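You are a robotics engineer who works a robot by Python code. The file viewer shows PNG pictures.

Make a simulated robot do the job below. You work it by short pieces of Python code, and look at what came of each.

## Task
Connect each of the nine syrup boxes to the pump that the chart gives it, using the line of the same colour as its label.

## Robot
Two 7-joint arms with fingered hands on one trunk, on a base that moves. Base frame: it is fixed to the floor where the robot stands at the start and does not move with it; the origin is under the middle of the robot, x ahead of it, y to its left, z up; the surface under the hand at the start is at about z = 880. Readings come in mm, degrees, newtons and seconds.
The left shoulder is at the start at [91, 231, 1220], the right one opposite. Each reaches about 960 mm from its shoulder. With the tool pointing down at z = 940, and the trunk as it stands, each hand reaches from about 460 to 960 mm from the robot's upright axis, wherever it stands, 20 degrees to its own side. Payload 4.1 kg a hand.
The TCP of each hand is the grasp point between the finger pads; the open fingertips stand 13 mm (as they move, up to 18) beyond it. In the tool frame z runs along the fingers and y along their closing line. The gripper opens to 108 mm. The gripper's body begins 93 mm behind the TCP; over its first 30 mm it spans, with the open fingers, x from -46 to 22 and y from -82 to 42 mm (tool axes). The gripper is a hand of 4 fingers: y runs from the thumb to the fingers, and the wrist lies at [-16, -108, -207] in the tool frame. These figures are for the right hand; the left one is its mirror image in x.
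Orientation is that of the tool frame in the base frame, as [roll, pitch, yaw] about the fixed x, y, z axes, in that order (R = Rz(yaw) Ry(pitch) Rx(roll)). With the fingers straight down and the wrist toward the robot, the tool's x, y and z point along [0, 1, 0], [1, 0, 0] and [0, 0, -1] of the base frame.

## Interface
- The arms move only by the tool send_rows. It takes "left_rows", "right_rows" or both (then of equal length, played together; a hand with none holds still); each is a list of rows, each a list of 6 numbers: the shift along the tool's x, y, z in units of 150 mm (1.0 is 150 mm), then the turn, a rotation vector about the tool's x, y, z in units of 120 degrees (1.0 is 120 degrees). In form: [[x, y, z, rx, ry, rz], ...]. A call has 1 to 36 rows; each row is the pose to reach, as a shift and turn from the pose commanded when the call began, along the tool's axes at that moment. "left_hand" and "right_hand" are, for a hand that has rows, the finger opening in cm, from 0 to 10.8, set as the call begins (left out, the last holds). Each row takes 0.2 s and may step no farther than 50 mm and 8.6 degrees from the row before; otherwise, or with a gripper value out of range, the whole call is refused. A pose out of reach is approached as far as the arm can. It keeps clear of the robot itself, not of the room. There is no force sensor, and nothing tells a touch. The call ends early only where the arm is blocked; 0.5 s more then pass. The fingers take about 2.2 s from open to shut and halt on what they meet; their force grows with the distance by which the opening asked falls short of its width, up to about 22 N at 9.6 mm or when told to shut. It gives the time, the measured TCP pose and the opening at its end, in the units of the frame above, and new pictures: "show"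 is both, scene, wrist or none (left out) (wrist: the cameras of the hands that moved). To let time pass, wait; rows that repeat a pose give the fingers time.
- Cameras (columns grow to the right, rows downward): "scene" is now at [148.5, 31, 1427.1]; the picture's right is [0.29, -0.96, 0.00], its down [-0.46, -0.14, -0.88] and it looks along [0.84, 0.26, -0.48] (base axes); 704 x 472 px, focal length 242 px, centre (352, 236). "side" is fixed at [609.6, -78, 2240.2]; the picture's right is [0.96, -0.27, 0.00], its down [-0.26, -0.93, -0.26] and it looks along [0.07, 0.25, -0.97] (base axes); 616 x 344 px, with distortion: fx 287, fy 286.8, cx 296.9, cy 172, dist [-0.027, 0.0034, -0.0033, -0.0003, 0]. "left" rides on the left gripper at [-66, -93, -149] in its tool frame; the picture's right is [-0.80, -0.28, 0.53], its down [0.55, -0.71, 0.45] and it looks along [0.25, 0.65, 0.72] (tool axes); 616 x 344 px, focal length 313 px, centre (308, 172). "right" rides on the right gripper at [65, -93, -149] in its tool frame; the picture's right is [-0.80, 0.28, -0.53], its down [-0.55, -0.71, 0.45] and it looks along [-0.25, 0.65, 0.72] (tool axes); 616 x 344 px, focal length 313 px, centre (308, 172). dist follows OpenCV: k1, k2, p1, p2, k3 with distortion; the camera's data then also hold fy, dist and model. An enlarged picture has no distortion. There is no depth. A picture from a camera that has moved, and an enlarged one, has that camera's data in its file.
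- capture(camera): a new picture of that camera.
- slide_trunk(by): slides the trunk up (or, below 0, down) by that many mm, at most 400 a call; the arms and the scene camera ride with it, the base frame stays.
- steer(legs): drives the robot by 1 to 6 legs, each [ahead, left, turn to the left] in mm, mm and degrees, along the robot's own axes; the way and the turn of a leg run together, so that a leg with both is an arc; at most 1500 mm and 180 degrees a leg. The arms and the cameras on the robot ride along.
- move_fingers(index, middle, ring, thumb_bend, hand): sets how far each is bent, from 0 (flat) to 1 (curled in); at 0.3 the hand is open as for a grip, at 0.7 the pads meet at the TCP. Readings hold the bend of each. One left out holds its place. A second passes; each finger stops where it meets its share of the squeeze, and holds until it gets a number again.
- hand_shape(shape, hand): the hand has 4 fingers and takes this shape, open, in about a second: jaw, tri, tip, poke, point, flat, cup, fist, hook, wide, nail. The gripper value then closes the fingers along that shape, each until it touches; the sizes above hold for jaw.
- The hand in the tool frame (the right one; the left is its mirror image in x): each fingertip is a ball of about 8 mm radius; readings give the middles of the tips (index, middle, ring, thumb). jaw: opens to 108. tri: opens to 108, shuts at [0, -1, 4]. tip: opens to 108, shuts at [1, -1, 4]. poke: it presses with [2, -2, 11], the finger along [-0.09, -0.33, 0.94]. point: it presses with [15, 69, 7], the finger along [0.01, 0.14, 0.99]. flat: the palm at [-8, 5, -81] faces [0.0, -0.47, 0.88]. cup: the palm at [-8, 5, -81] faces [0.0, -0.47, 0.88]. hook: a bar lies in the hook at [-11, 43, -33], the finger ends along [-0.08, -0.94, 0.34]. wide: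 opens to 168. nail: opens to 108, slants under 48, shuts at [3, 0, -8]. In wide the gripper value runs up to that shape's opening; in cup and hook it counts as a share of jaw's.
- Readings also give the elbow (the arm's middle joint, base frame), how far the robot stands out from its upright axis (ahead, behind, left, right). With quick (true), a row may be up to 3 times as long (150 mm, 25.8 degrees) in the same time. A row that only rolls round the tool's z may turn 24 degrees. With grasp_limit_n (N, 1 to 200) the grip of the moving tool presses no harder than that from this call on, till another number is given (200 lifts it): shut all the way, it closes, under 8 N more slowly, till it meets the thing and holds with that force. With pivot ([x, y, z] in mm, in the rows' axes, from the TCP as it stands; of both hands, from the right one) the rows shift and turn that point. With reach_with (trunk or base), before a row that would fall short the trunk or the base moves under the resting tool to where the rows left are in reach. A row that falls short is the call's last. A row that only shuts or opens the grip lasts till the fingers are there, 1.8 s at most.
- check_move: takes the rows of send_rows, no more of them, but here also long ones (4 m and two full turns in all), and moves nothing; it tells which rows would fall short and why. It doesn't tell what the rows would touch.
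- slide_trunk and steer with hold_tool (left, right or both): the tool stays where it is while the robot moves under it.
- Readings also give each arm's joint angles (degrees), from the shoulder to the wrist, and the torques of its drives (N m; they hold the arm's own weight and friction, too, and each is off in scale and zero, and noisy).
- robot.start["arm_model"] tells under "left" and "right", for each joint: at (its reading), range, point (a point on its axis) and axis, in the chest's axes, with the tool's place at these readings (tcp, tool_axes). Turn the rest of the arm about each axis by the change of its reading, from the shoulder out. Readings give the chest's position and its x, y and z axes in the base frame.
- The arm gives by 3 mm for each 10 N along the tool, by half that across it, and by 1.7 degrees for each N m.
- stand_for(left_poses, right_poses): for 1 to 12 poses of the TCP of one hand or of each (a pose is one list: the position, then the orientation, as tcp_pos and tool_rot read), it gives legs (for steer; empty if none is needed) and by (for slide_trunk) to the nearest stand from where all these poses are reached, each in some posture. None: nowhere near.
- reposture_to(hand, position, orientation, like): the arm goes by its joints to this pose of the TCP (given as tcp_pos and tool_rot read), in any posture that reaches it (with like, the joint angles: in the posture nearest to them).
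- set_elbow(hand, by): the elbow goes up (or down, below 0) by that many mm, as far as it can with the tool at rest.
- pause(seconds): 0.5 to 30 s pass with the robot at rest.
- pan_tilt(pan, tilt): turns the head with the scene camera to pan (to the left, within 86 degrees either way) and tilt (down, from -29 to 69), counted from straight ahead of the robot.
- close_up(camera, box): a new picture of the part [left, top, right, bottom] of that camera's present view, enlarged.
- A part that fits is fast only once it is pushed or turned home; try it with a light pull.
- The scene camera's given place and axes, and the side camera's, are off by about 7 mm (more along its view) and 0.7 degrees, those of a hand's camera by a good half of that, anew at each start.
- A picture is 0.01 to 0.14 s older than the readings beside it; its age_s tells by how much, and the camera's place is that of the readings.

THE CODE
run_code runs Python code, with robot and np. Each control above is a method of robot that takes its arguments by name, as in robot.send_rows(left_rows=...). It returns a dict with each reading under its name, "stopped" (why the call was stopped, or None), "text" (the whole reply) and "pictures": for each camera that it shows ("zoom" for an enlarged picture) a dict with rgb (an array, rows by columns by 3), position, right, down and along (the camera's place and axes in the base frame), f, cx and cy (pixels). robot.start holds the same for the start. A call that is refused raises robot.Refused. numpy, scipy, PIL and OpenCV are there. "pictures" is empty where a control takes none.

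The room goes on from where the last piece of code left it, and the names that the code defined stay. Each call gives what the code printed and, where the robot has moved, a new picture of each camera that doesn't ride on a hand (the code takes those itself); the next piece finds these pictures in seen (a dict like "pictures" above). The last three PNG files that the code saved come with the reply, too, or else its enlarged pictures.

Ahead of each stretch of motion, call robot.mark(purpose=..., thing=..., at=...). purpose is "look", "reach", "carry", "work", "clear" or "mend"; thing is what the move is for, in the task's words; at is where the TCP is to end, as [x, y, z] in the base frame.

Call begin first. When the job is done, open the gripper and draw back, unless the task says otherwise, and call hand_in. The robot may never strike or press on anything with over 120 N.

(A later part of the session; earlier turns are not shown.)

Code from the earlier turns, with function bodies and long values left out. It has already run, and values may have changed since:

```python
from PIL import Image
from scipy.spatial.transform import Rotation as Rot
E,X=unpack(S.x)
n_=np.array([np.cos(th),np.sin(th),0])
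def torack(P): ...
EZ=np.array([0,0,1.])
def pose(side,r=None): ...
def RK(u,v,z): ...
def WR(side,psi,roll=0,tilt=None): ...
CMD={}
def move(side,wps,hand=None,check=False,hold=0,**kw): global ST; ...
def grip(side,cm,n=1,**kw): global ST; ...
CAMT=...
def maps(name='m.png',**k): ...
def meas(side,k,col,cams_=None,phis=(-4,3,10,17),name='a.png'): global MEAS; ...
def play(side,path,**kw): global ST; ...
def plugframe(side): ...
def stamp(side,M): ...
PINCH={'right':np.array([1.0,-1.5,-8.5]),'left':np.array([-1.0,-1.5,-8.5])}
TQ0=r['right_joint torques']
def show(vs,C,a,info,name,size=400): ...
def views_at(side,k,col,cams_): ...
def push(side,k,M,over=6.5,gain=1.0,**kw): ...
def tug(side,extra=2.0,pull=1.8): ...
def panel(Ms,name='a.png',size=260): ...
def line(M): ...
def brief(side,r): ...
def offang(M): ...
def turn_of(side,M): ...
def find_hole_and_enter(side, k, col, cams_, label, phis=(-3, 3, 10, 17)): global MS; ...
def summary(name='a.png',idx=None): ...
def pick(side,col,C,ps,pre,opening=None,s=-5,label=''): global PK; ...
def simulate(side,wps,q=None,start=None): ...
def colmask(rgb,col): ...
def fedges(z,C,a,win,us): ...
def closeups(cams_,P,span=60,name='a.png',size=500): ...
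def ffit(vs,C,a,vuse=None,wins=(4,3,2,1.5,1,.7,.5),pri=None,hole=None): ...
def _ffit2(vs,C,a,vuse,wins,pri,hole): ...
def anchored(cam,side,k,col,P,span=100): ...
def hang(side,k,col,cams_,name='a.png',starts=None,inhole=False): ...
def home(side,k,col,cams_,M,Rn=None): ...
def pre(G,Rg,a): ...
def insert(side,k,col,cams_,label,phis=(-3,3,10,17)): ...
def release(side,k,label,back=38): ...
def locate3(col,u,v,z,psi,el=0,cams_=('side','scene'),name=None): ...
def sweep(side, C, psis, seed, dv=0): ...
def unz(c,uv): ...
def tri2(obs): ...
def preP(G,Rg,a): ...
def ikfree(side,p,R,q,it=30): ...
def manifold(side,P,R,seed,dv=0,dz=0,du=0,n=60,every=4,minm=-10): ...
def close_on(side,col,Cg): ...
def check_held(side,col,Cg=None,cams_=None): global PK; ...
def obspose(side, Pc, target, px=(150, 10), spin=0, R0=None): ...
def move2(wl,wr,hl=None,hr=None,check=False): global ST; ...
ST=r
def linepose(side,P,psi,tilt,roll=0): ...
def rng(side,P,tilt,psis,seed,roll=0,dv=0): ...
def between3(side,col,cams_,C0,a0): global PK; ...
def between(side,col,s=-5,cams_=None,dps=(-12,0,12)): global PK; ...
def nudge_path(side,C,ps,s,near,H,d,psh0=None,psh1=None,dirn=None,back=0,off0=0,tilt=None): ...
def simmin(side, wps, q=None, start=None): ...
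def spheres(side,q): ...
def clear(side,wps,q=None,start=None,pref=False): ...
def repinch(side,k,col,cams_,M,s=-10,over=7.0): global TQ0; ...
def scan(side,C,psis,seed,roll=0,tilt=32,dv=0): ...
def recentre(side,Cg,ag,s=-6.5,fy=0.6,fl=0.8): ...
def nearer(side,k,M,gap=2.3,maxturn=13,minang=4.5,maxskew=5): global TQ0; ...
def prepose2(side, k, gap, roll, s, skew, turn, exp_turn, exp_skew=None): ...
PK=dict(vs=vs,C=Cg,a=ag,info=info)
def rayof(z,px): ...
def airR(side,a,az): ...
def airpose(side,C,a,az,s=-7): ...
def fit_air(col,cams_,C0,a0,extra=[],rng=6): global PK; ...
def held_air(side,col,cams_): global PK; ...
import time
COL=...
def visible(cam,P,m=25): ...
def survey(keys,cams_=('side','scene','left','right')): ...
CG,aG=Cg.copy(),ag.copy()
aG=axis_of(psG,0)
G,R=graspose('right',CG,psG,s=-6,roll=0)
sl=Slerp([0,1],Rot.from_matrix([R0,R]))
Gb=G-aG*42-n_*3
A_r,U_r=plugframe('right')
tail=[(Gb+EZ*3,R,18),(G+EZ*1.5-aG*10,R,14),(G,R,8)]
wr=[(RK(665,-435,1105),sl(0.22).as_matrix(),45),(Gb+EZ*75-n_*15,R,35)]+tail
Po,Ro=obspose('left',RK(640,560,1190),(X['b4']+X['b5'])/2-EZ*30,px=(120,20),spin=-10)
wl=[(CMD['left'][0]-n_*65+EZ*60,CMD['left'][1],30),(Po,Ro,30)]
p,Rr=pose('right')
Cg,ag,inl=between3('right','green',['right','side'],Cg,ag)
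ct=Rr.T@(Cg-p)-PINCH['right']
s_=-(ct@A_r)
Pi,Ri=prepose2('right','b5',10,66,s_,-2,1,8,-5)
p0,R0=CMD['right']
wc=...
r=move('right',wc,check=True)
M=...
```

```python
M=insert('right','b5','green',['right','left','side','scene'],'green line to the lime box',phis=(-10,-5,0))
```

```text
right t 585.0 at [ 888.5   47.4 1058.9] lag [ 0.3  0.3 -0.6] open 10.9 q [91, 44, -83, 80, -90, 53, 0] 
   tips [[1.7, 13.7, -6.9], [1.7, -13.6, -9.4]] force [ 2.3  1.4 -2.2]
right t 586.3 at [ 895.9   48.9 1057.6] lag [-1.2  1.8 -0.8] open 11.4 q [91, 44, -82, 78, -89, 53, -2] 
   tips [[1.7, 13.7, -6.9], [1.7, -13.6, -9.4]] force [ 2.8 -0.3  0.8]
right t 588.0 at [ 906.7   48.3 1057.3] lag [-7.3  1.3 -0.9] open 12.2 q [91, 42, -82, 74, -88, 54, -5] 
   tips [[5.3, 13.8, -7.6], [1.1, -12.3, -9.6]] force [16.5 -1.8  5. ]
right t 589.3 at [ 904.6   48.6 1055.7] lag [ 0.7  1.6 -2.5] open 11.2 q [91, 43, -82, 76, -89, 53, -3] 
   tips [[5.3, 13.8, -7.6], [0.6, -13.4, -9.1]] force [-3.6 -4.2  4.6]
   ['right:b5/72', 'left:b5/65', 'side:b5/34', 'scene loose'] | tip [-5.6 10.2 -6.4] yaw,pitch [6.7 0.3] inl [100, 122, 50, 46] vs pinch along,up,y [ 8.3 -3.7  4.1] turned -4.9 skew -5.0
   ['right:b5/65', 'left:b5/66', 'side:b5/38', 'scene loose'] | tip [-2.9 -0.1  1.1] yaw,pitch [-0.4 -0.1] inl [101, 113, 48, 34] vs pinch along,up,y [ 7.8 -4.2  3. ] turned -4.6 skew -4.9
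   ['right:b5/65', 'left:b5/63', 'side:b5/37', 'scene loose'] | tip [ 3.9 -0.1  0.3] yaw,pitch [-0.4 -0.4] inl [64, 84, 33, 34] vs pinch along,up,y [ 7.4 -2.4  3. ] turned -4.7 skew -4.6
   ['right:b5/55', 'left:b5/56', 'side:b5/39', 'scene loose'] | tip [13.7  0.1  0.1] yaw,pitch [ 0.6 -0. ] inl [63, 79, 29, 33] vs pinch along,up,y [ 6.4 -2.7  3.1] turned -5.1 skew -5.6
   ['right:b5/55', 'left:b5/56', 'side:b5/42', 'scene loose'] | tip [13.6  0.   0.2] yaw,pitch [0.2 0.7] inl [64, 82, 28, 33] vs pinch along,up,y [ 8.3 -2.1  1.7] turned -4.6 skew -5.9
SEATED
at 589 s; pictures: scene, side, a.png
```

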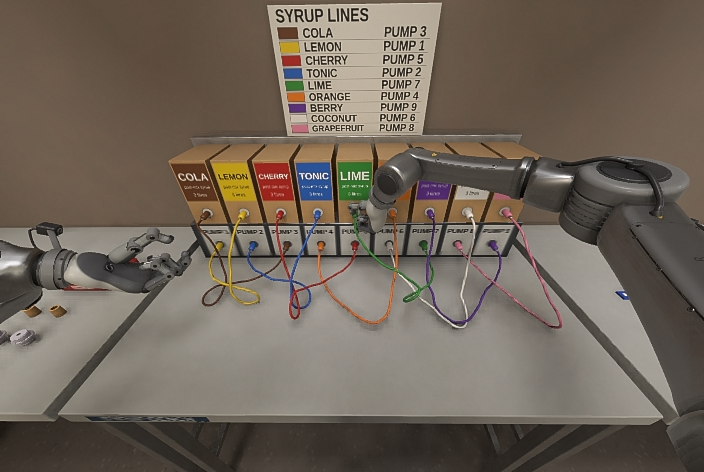

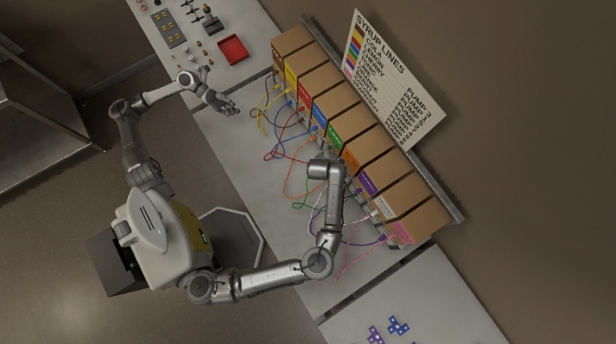

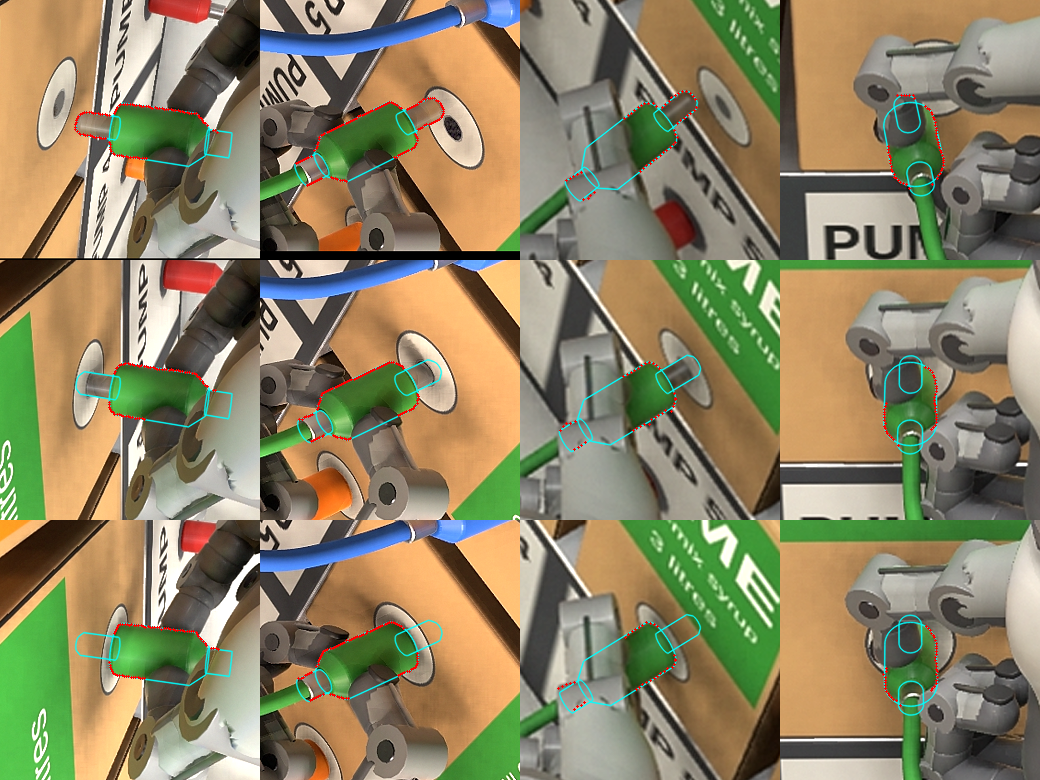

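```python
p0,R0=CMD['right']; tgt=RK(915,-270,1000)
for Pc in (RK(700,-620,1220),RK(660,-640,1200),RK(720,-560,1280)):
  for sp in (-20,0,20):
    Po,Ro=obspose('right',Pc,tgt,px=(130,10),spin=sp)
    w=[(p0-R0[:,2]*38,R0,20),(p0-R0[:,2]*38-n_*70+EZ*70,R0,35),(Po,Ro,45)]
    cp=Po+Ro@CAMT['right'][0]; M_=Ro@CAMT['right'][1]
    px={k:tuple((np.array([308,172])+313*((X[k]-cp)@M_)[:2]/((X[k]-cp)@M_)[2]).round().astype(int).tolist()) for k in ('b6','b9','p6','p9')}
    print(torack(Pc).round(),sp,torack(Po).round(),round(np.degrees(Rot.from_matrix(Ro.T@R0).magnitude())),px,end=' '); clear('right',w,pref=True)
```

```text
[ 700. -620. 1220.] -20 [ 708. -471. 1106.] 35 {'b6': (137, 252), 'b9': (134, 89), 'p6': (193, 212), 'p9': (225, 63)} margin 38 q [32, 98, -52, 75, -17, 69, -122] | rack clearance,row,part (26, 0, 7) | table (157, 0, 9)
[ 700. -620. 1220.] 0 [ 707. -456. 1130.] 29 {'b6': (173, 256), 'b9': (109, 106), 'p6': (210, 204), 'p9': (186, 48)} margin 39 q [36, 102, -57, 80, -14, 69, -102] | rack clearance,row,part (26, 0, 7) | table (157, 0, 9)
[ 700. -620. 1220.] 20 [ 714. -445. 1155.] 35 {'b6': (207, 249), 'b9': (92, 131), 'p6': (223, 191), 'p9': (142, 47)} margin 40 q [41, 103, -59, 82, -12, 70, -79] | rack clearance,row,part (27, 0, 7) | table (157, 0, 9)
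[ 660. -640. 1200.] -20 [ 681. -487. 1093.] 37 {'b6': (144, 246), 'b9': (128, 93), 'p6': (200, 211), 'p9': (220, 68)} margin 35 q [22, 103, -52, 80, -4, 64, -135] | rack clearance,row,part (27, 0, 7) | table (153, 16, 9)
[ 660. -640. 1200.] 0 [ 679. -473. 1117.] 31 {'b6': (178, 249), 'b9': (104, 112), 'p6': (216, 201), 'p9': (183, 56)} margin 36 q [28, 107, -59, 86, 0, 64, -116] | rack clearance,row,part (26, 0, 7) | table (157, 0, 9)
[ 660. -640. 1200.] 20 [ 685. -463. 1143.] 37 {'b6': (209, 242), 'b9': (90, 138), 'p6': (228, 187), 'p9': (142, 55)} margin 37 q [32, 109, -61, 88, 0, 66, -94] | rack clearance,row,part (26, 0, 7) | table (157, 0, 9)
[ 720. -560. 1280.] -20 [ 721. -431. 1144.] 28 {'b6': (124, 271), 'b9': (152, 72), 'p6': (181, 227), 'p9': (229, 58)} margin 40 q [51, 101, -61, 80, -32, 67, -104] | rack clearance,row,part (26, 0, 7) | table (157, 0, 9)
[ 720. -560. 1280.] 0 [ 723. -412. 1165.] 20 {'b6': (168, 276), 'b9': (118, 83), 'p6': (204, 221), 'p9': (188, 42)} margin 41 q [54, 102, -62, 84, -31, 68, -81] | rack clearance,row,part (26, 0, 7) | table (157, 0, 9)
[ 720. -560. 1280.] 20 [ 733. -398. 1187.] 28 {'b6': (209, 268), 'b9': (91, 105), 'p6': (223, 209), 'p9': (141, 40)} margin 42 q [58, 101, -63, 85, -30, 70, -58] | rack clearance,row,part (27, 0, 7) | table (157, 0, 9)
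at 589 s; pictures: none, as the robot has not moved
```

```python
release('right','b5','green line at the lime box')
p0,R0=CMD['right']; Po,Ro=obspose('right',RK(690,-620,1230),tgt,px=(130,10),spin=0)
wr=[(p0-n_*70+EZ*75,R0,32),(Po,Ro,45)]
Pl,Rl=obspose('left',RK(620,640,1220),RK(915,330,1000),px=(120,15),spin=0)
wl=[(Pl,Rl,12)]
clear('left',wl,pref=True); r=move2(wl,wr,check=True)
if 'short' not in r['text']:
    robot.mark(purpose='clear',thing='hands away from the lines',at=Po.round().tolist())
    move2(wl,wr,hl=8.0,hr=8.0)
    SV=survey(sorted(COL))
    T=[robot.capture(camera=c)['pictures'][c]['rgb'] for c in('left','right')]; Image.fromarray(np.vstack(T)).resize((1232,1376)).save('a.png')
    z=robot.close_up(camera='scene',box=[150,0,570,340])['pictures']['zoom']; Image.fromarray(z['rgb']).resize((z['rgb'].shape[1]*2,z['rgb'].shape[0]*2),Image.LANCZOS).save('b.png')
```

```text
right t 590.6 at [ 903.3   46.9 1057.7] lag [-0.5 -0.1 -0.5] open 29.4 q [91, 43, -82, 76, -89, 54, -3] 
   tips [0.7, 21.2, -6.3] [0.2, -23.2, -9.3]
right t 591.5 at [ 882.    20.  1071.7] lag [ 1.   0.  -0.5] open 28.8 q [91, 48, -82, 83, -89, 54, -1] 
margin 38 q [-14, 81, 20, 98, -50, 61, -64] | rack clearance,row,part (257, 0, 7) | table (179, 0, 9)
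15 every row is in reach
left fingertips at the last pose, as now bent (base frame): [[495.0, 655.0, 1114.0], [452.0, 674.0, 1135.0], [434.0, 664.0, 1138.0], [488.0, 656.0, 1158.0]]
right fingertips at the last pose, as now bent (base frame): [[803.0, -243.0, 1115.0], [785.0, -285.0, 1140.0], [766.0, -292.0, 1141.0], [799.0, -245.0, 1160.0]]
left t 595.7 at [ 665.   478.8 1136.3] lag [0.3 0.5 0.3] open 81.1 q [-15, 81, 21, 99, -50, 61, -64] 
right t 595.7 at [ 700.4 -457.3 1137.9] lag [1.  0.2 0.6] open 79.9 q [43, 105, -65, 83, -12, 67, -103] 
b1 brown depth 13.5 yaw,pitch [1.  0.3] ['side/37', 'scene/57', 'left/56'] [54, 74, 90]
b2 yellow depth 13.6 yaw,pitch [1.  0.8] ['side/36', 'scene/57', 'left/57'] [56, 68, 99]
b3 red depth 13.7 yaw,pitch [0.9 1.3] ['side/44', 'scene/57', 'left/56', 'right/54'] [56, 66, 104, 104]
b4 blue depth 13.4 yaw,pitch [0.2 2.8] ['side/40', 'scene/58', 'left/56', 'right/56'] [56, 64, 104, 112]
b5 green depth 13.6 yaw,pitch [0.3 2.7] ['side/43', 'scene/57', 'left/57', 'right/56'] [59, 60, 103, 111]
b6 orange depth 13.6 yaw,pitch [0.1 1. ] ['side/46', 'scene/57', 'right/57'] [58, 63, 107]
b7 purple depth 13.9 yaw,pitch [0.2 0.2] ['side/45', 'scene/57', 'right/56'] [58, 62, 111]
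b8 white depth 12.9 yaw,pitch [-1.1  2.4] ['scene/57', 'right/58'] [66, 110]
b9 pink depth 13.8 yaw,pitch [-1.1 -0.1] ['side/50', 'scene/57', 'right/58'] [62, 76, 109]
p1 yellow depth 14.1 yaw,pitch [-0.2 -0.2] ['side/35', 'scene/52', 'right/40'] [52, 61, 80]
p2 blue depth 14.1 yaw,pitch [0.6 0.1] ['side/40', 'scene/53', 'left/47'] [52, 68, 69]
p3 brown depth 14.0 yaw,pitch [-1. -0.] ['side/33', 'scene/55', 'left/51'] [50, 57, 100]
p4 orange depth 13.5 yaw,pitch [-0.1  0.9] ['side/35', 'scene/57', 'left/53', 'right/55'] [55, 63, 105, 100]
p5 red depth 13.8 yaw,pitch [-1.7  0.5] ['side/42', 'scene/58', 'left/37', 'right/45'] [55, 62, 103, 81]
p6 white depth 13.4 yaw,pitch [0.7 0.6] ['side/43', 'scene/51', 'left/42'] [56, 65, 85]
p7 green depth 13.7 yaw,pitch [-0.7  0.9] ['side/32', 'scene/55', 'right/57'] [32, 67, 107]
p8 pink depth 13.9 yaw,pitch [ 0.1 -0.6] ['side/28', 'scene/53', 'right/43'] [46, 68, 60]
p9 purple depth 13.2 yaw,pitch [-0.4  0.9] ['side/30', 'scene/57', 'right/56'] [58, 74, 110]
at 596 s; pictures: scene, side, a.png, b.png
```

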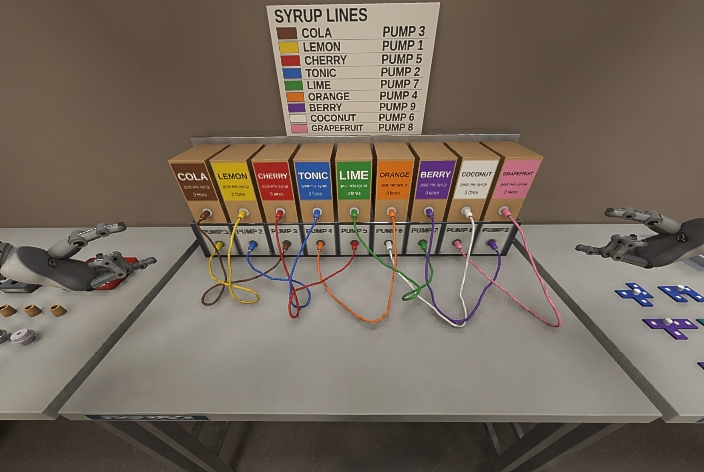

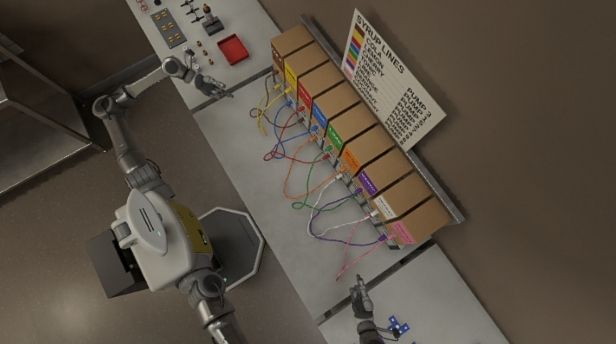

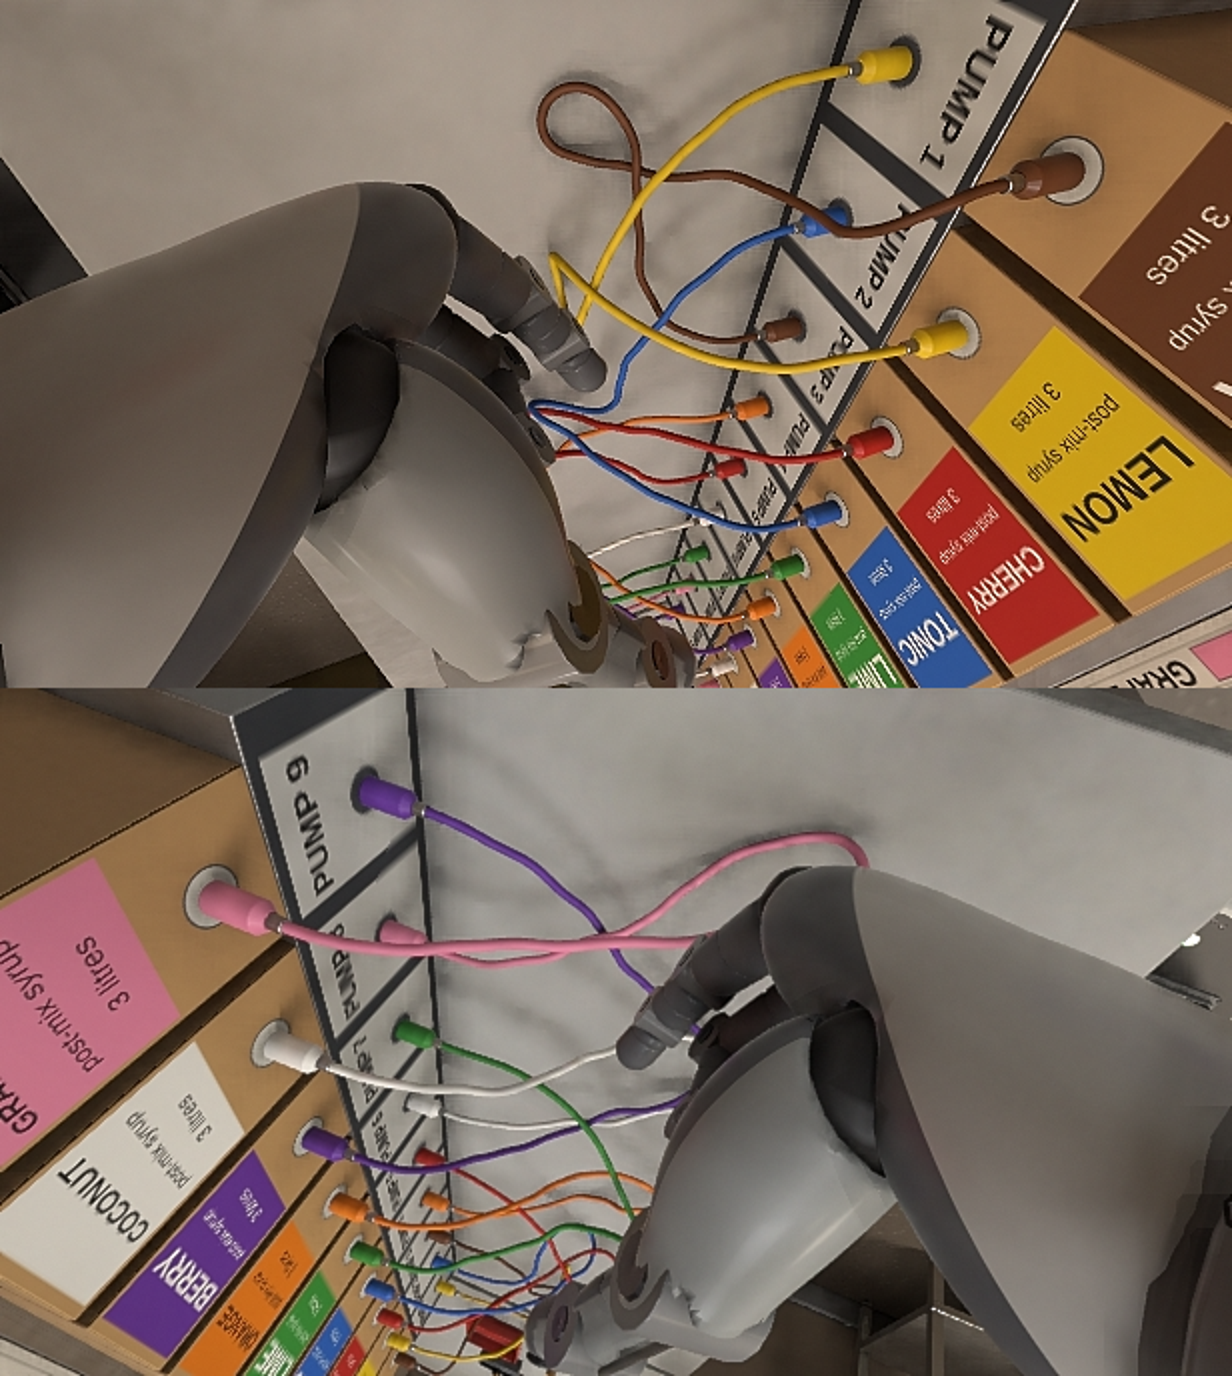

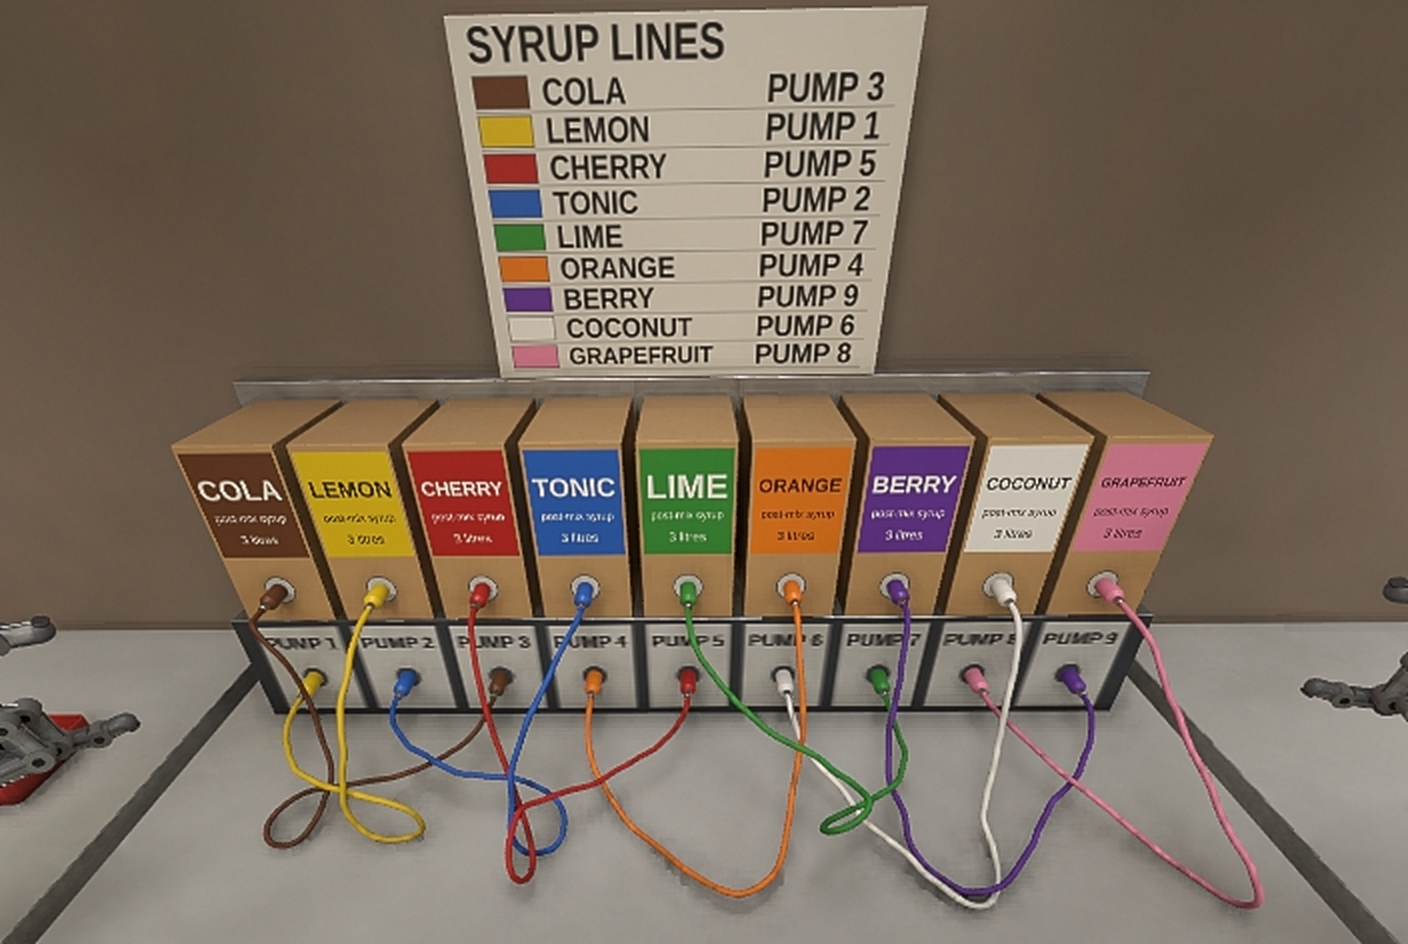

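```python
T=[]
for ks,cam in ((('b9','b8','b7'),'right'),(('p9','p7','b5'),'right')):
    row=[]
    for k in ks:
        closeups([cam],X[k]-n_*18,62,'t.png',480); row.append(np.array(Image.open('t.png')))
    T.append(np.hstack(row))
Image.fromarray(np.vstack(T)).save('a.png')
panel([SV['b8'],SV['p9'],SV['b9']],'b.png',400) if False else None
for k in ('b8','p9'): show(SV[k]['vs'],SV[k]['C'],SV[k]['a'],SV[k]['info'],k+'.png')
```

```text
at 596 s; pictures: a.png, b8.png, p9.png
```

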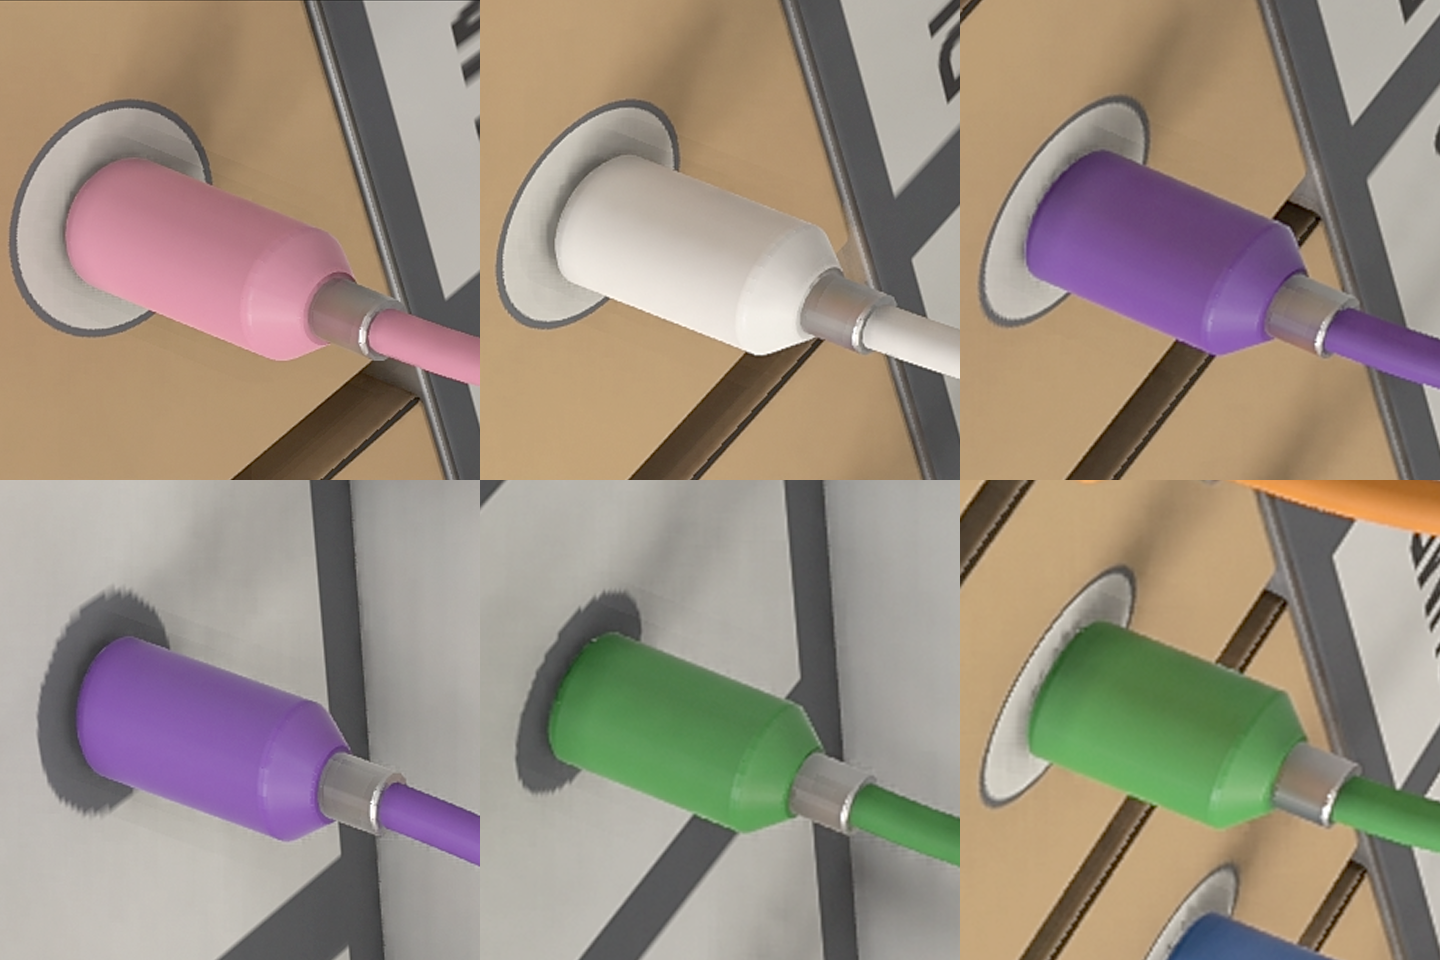

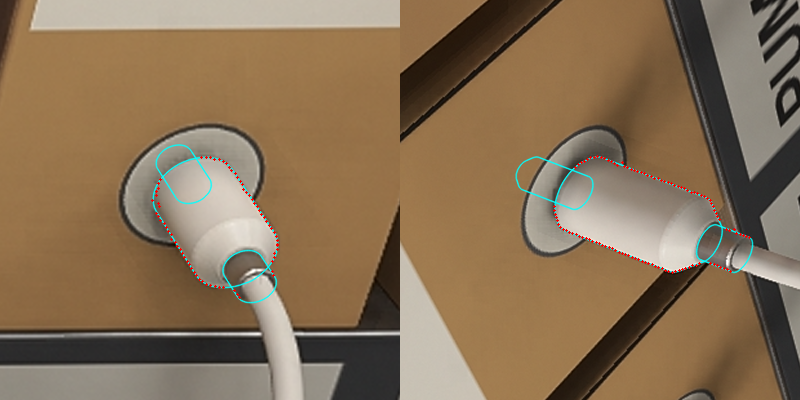

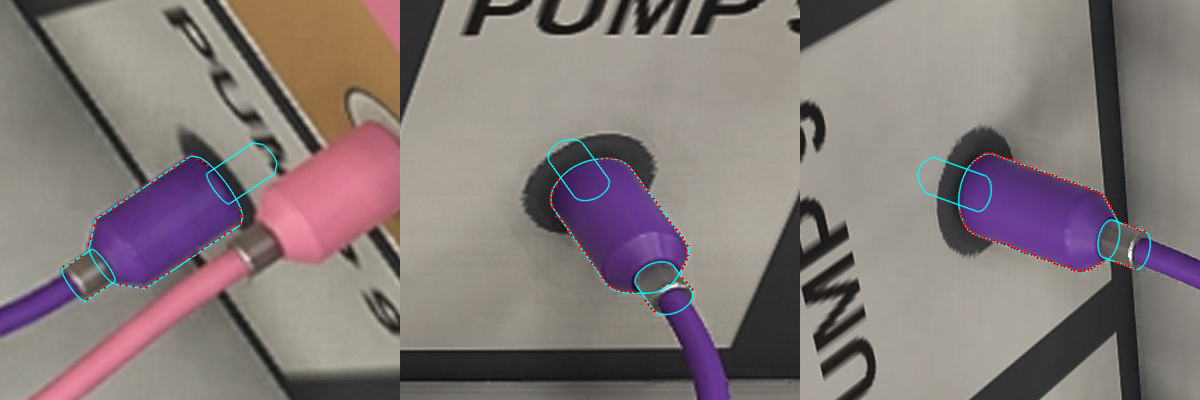

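```python
def seatpose(side,k,roll,s=-10):
    A,U=plugframe(side); R=WR(side,0,roll); C=X[k]-n_*15.5+n_*s
    return C+R@(U*1.0-np.array([0,2.5,0]))-R@PINCH[side],R
for roll in (30,45,60):
    P,R=seatpose('right','b8',roll)
    w=[(P-R[:,2]*75-n_*20+EZ*20,R,40),(P-R[:,2]*20,R,25),(P,R,10)]
    print(roll,round(np.degrees(Rot.from_matrix(R.T@CMD['right'][1]).magnitude())),end=' '); q=clear('right',w,pref=True); clear('right',w); move('right',w,check=True)
```

```text
30 60 margin 37 q [88, 67, -83, 78, -100, 70, -40] | rack clearance,row,part (21, 13, 7) | table (187, 13, 9)
margin 35 q [82, 66, -72, 78, -105, 75, -41] | rack clearance,row,part (21, 13, 7) | table (187, 13, 9)
14 every row is in reach
right fingertips at the last pose, as now bent (base frame): [[960.0, -53.0, 1026.0], [918.0, -41.0, 1088.0], [898.0, -43.0, 1088.0], [932.0, 26.0, 1072.0]]
45 45 margin 43 q [80, 70, -75, 75, -88, 64, -46] | rack clearance,row,part (19, 11, 7) | table (173, 11, 9)
margin 43 q [78, 69, -72, 75, -90, 66, -46] | rack clearance,row,part (19, 11, 7) | table (173, 11, 9)
12 every row is in reach
right fingertips at the last pose, as now bent (base frame): [[958.0, -44.0, 1018.0], [921.0, -48.0, 1084.0], [900.0, -51.0, 1085.0], [933.0, 20.0, 1084.0]]
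60 31 margin 44 q [73, 71, -70, 72, -74, 59, -53] | rack clearance,row,part (17, 10, 7) | table (156, 10, 9)
margin 44 q [74, 72, -72, 72, -73, 58, -53] | rack clearance,row,part (17, 10, 7) | table (156, 10, 9)
11 every row is in reach
right fingertips at the last pose, as now bent (base frame): [[954.0, -33.0, 1013.0], [922.0, -54.0, 1078.0], [902.0, -57.0, 1080.0], [936.0, 13.0, 1094.0]]
at 596 s; pictures: scene, side
```

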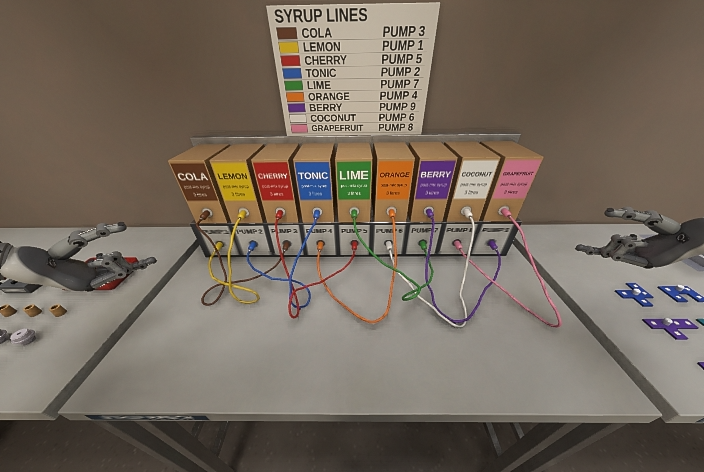

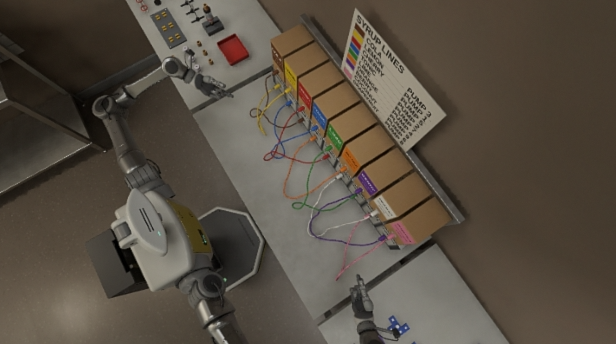

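```python
P,R=seatpose('right','b8',45)
w=[(P-R[:,2]*75-n_*20+EZ*20,R,36),(P-R[:,2]*20,R,25),(P,R,10)]
robot.mark(purpose='reach',thing='white plug at the coconut box',at=P.round().tolist())
move('right',w,hand=2.9)
M=hang('right','b8','white',['right','side','scene'],starts=[(0,0,d) for d in(12,14)],inhole=True); line(M)
closeups(['right','side'],X['b8']-n_*15,62,'a.png',500)
```

```text
right t 599.0 at [ 901.7 -286.8 1054.8] lag [-0.5  0.9  1.2] open 29.6 q [81, 71, -76, 76, -88, 64, -46] 
   ['right:b8/56', 'side loose', 'scene loose'] | tip [12.6 -0.1  0.3] yaw,pitch [-0.9  1.5] inl [91, 30, 60] vs pinch along,up,y [ 9.7 -1.8  4. ] turned 1.8 skew -0.5
at 599 s; pictures: scene, side, a.png
```

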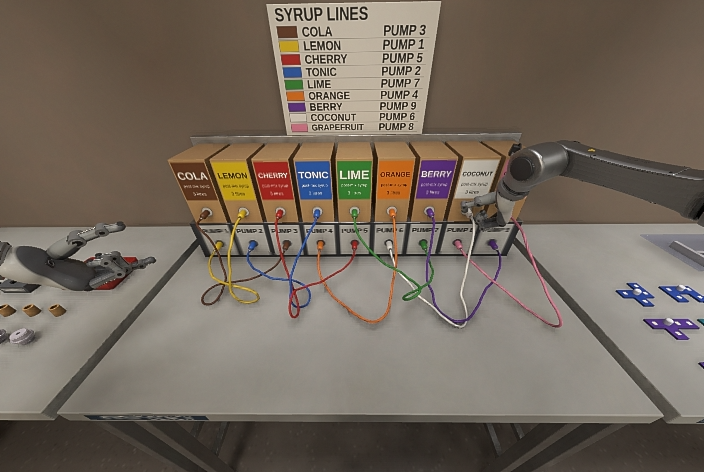

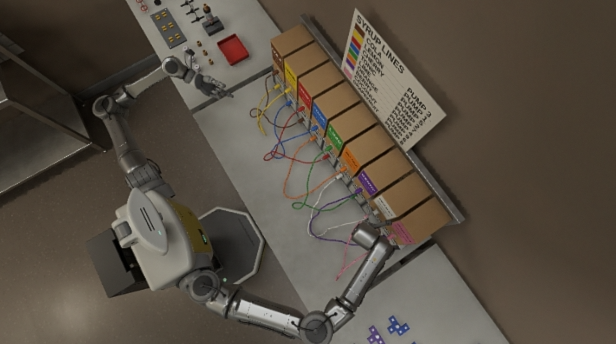

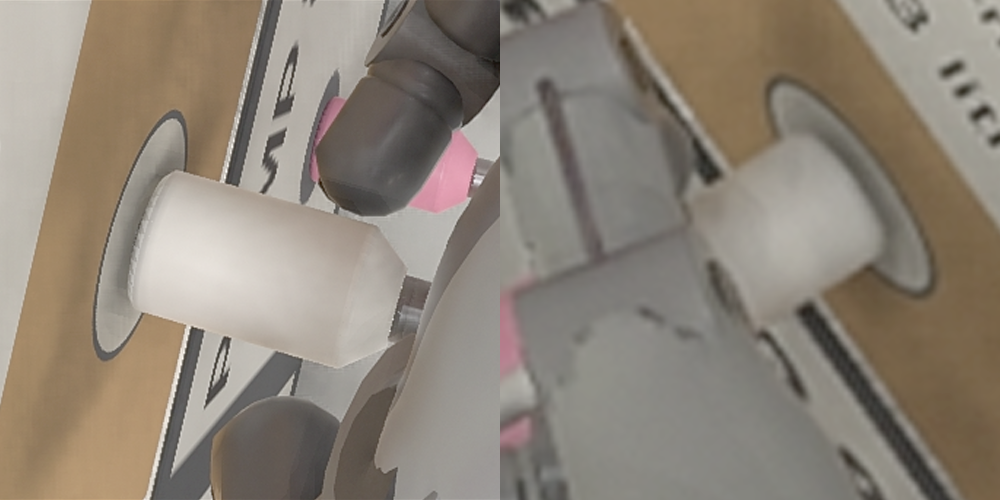

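```python
def press_home(side,k,cams_,over=7.5,pull=3.0):
    global TQ0
    col=COL[k]; robot.mark(purpose='work',thing=col+' plug home',at=(CMD[side][0]+n_*3).round().tolist())
    grip(side,0.0,n=4); TQ0=ST[side+'_joint torques']
    M=hang(side,k,col,cams_,starts=[(0,0,d) for d in(11,13)],inhole=True); line(M)
    push(side,k,M,over=over)
    M=hang(side,k,col,cams_,starts=[(0,0,d) for d in(12,14)],inhole=True); line(M)
    tug(side,extra=1.0,pull=pull)
    M=hang(side,k,col,cams_,starts=[(0,0,d) for d in(10,14)],inhole=True); line(M); return M
M=press_home('right','b8',['right','side','scene'])
closeups(['right','side'],X['b8']-n_*15,62,'a.png',500)
```

```text
right t 601.1 at [ 901.7 -288.  1054. ] lag [-0.5 -0.4  0.4] open 12.8 q [81, 71, -76, 76, -88, 64, -46] 
   tips [3.6, 13.7, -7.9] [0.8, -13.2, -9.1]
   ['right:b8/56', 'side loose', 'scene loose'] | tip [12.7 -0.1  0.4] yaw,pitch [-0.3  1.7] inl [73, 40, 64] vs pinch along,up,y [ 9.7 -1.9  2.7] turned 1.5 skew -1.1
right t 602.2 at [ 903.2 -287.2 1055.6] lag [-7.8  0.5  1.4] open 12.8 q [81, 70, -76, 74, -87, 64, -46] 
   tips [[3.6, 13.7, -7.9], [1.0, -13.4, -10.4]] force [19.8 -1.6  0.2]
   ['right:b8/56', 'side:b8/48', 'scene loose'] | tip [13.6 -0.   0.1] yaw,pitch [-0.2  0.1] inl [71, 41, 57] vs pinch along,up,y [ 9.1 -2.1  4. ] turned 0.4 skew 0.0
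right t 603.5 at [ 902.1 -287.4 1053.7] lag [ 2.9  0.3 -0.5] open 12.3 q [80, 71, -76, 76, -88, 64, -45] 
   tips [[3.6, 13.7, -7.9], [1.4, -12.8, -9.3]] force [-6.  -1.   0.4]
   ['right:b8/56', 'side:b8/49', 'scene loose'] | tip [13.3 -0.2  0.3] yaw,pitch [-1.1  1.1] inl [75, 37, 58] vs pinch along,up,y [ 9.9 -1.4  2.6] turned 1.7 skew -0.1
at 604 s; pictures: scene, side, a.png
```

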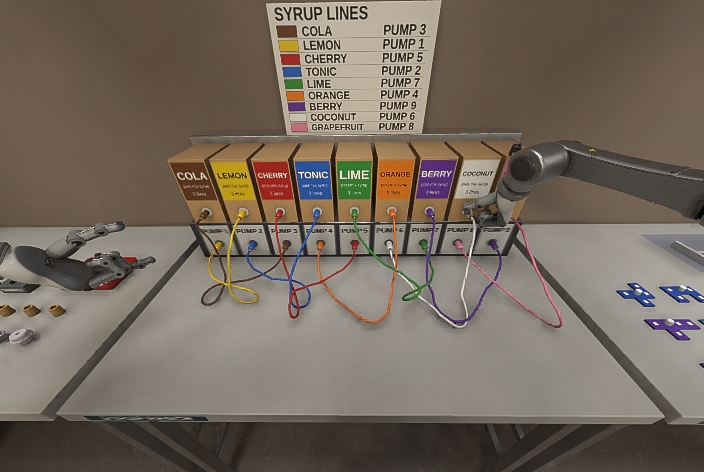

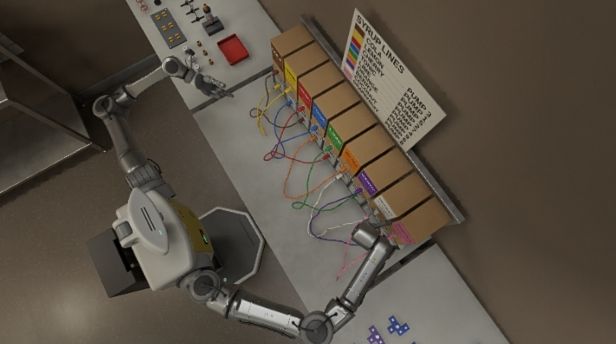

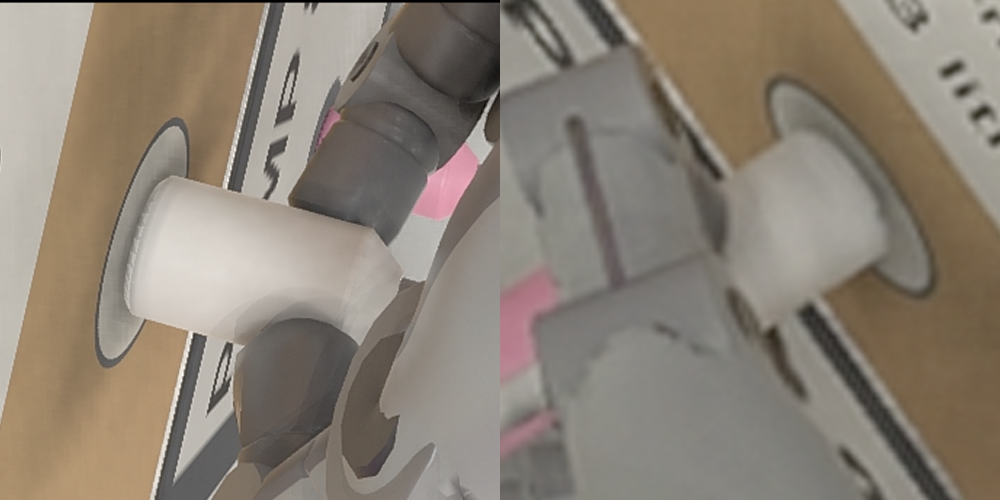

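```python
def last_press(side,fwd=7.0):
    p0,R0=CMD[side]; p,R=pose(side); lag=(p-p0)@n_; Pn=p0+n_*lag
    return play(side,[(Pn+n_*fwd*0.4,R0),(Pn+n_*fwd,R0),(Pn+n_*fwd,R0),(Pn+n_*1.5,R0)])
last_press('right',8.0)
M=hang('right','b8','white',['right','side','scene'],starts=[(0,0,d) for d in(12,14)],inhole=True); line(M)
release('right','b8','white line at the coconut box')
M=hang('right','b8','white',['right','side','scene'],starts=[(0,0,d) for d in(12,14)],inhole=True); line(M)
for k in ('b9','p9','p8','b7'):
    if visible('right',X[k]-n_*15): survey([k])
closeups(['right','side'],X['b8']-n_*15,62,'a.png',500)
```

```text
right t 604.8 at [ 902.8 -288.4 1054. ] lag [-0.8 -0.6 -0.2] open 12.6 q [80, 71, -76, 75, -88, 64, -46] 
   tips [[3.6, 13.7, -7.9], [1.4, -12.8, -9.3]] force [ 3.5 -1.   0.3]
   ['right:b8/56', 'side:b8/51', 'scene loose'] | tip [13.6  0.1  0.2] yaw,pitch [0.2 0.8] inl [73, 39, 63] vs pinch along,up,y [ 9.5 -1.9  2.4] turned 0.6 skew -0.8
right t 606.3 at [ 902.7 -287.8 1054.1] lag [-0.9 -0.1 -0.1] open 29.7 q [80, 71, -76, 76, -88, 64, -46] 
   tips [2.0, 21.8, -8.3] [-0.3, -23.5, -8.9]
right t 607.8 at [ 883.8 -311.2 1077.9] lag [ 0.3 -0.6  0.9] open 29.7 q [81, 75, -74, 78, -86, 66, -47] 
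   ['right:b8/56', 'side:b8/49', 'scene:b8/57'] | tip [13.4 -0.1  0.2] yaw,pitch [-0.7  1. ] inl [102, 42, 66] vs pinch along,up,y [ 28.4 -35.1   3.2] turned 1.3 skew -0.1
b9 pink depth 13.6 yaw,pitch [-1.4 -0.5] ['right/57'] [112]
p9 purple depth 13.1 yaw,pitch [-0.2  1.1] ['scene/55', 'right/40'] [74, 105]
p8 pink depth 13.9 yaw,pitch [ 0.2 -0.2] ['scene/53', 'left/45', 'right/52'] [67, 57, 96]
at 608 s; pictures: scene, side, a.png
```

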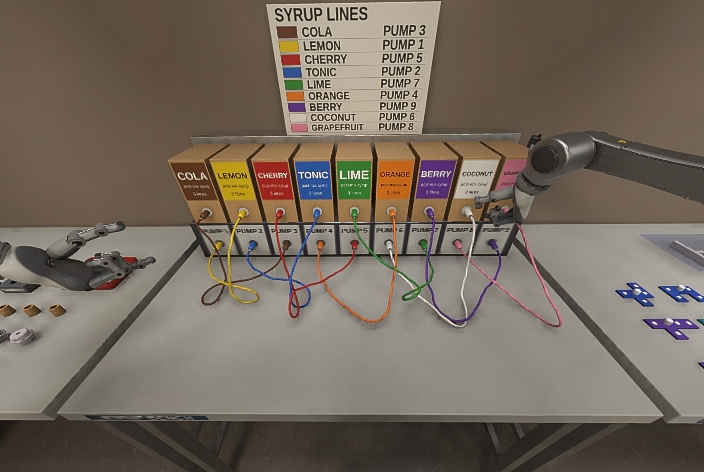

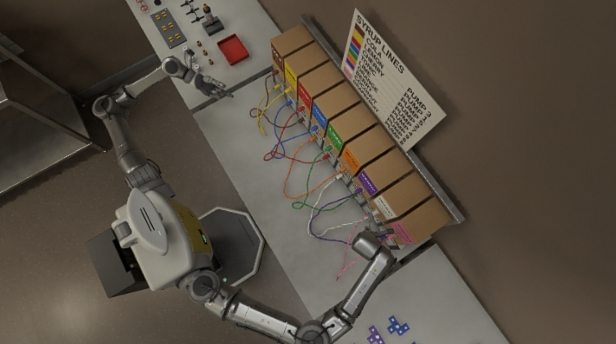

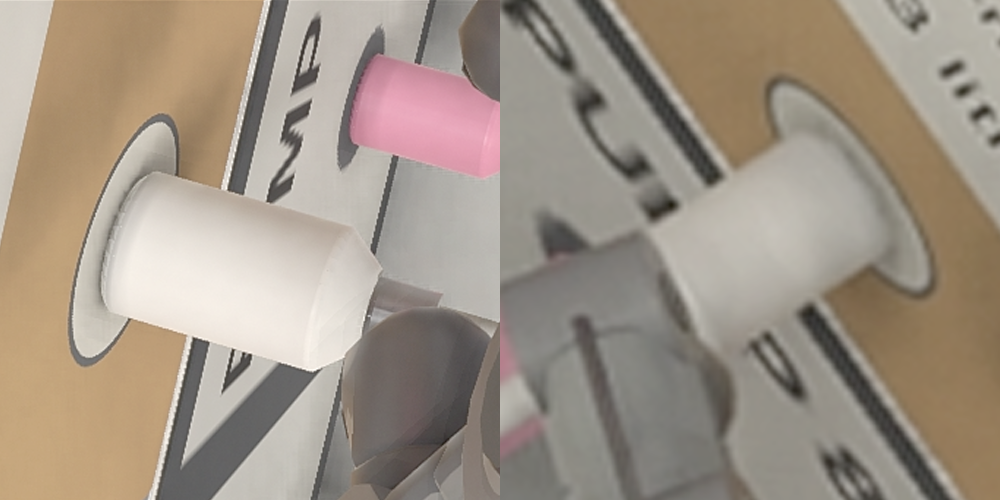

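```python
P,R=seatpose('right','p9',52); p0,R0=CMD['right']
w=[(RK(830,-370,1150),R0,35),(RK(815,-520,1110),R,42),(P-R[:,2]*85,R,38),(P-R[:,2]*20,R,25),(P,R,10)]
clear('right',w,pref=True); clear('right',w); r=move('right',w,check=True); print(torack(P-R[:,2]*85).round())
if 'every row' in r['text']:
    robot.mark(purpose='reach',thing='purple plug at pump 9',at=P.round().tolist())
    move('right',w)
    M=hang('right','p9','purple',['right','side','scene'],starts=[(0,0,d) for d in(12,14)],inhole=True); line(M)
    closeups(['right','side','scene'],X['p9']-n_*15,70,'a.png',450)
```

```text
margin 45 q [62, 71, -72, 61, -74, 51, -70] | rack clearance,row,part (18, 15, 7) | table (46, 15, 9)
margin 45 q [64, 71, -77, 62, -71, 50, -70] | rack clearance,row,part (18, 15, 7) | table (46, 15, 9)
16 every row is in reach
right fingertips at the last pose, as now bent (base frame): [[981.0, -142.0, 922.0], [953.0, -159.0, 961.0], [932.0, -161.0, 963.0], [971.0, -116.0, 957.0]]
[ 856. -456.  979.]
right t 611.5 at [ 899.1 -401.2  934.9] lag [-1.9 -2.   0.5] open 29.9 q [64, 72, -77, 62, -70, 50, -71] 
   ['right:p9/55', 'side loose', 'scene loose'] | tip [13.2 -0.1  0.3] yaw,pitch [-0.3  1.5] inl [94, 33, 48] vs pinch along,up,y [11.7 -3.2  2. ] turned 1.5 skew -1.1
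at 612 s; pictures: scene, side, a.png
```

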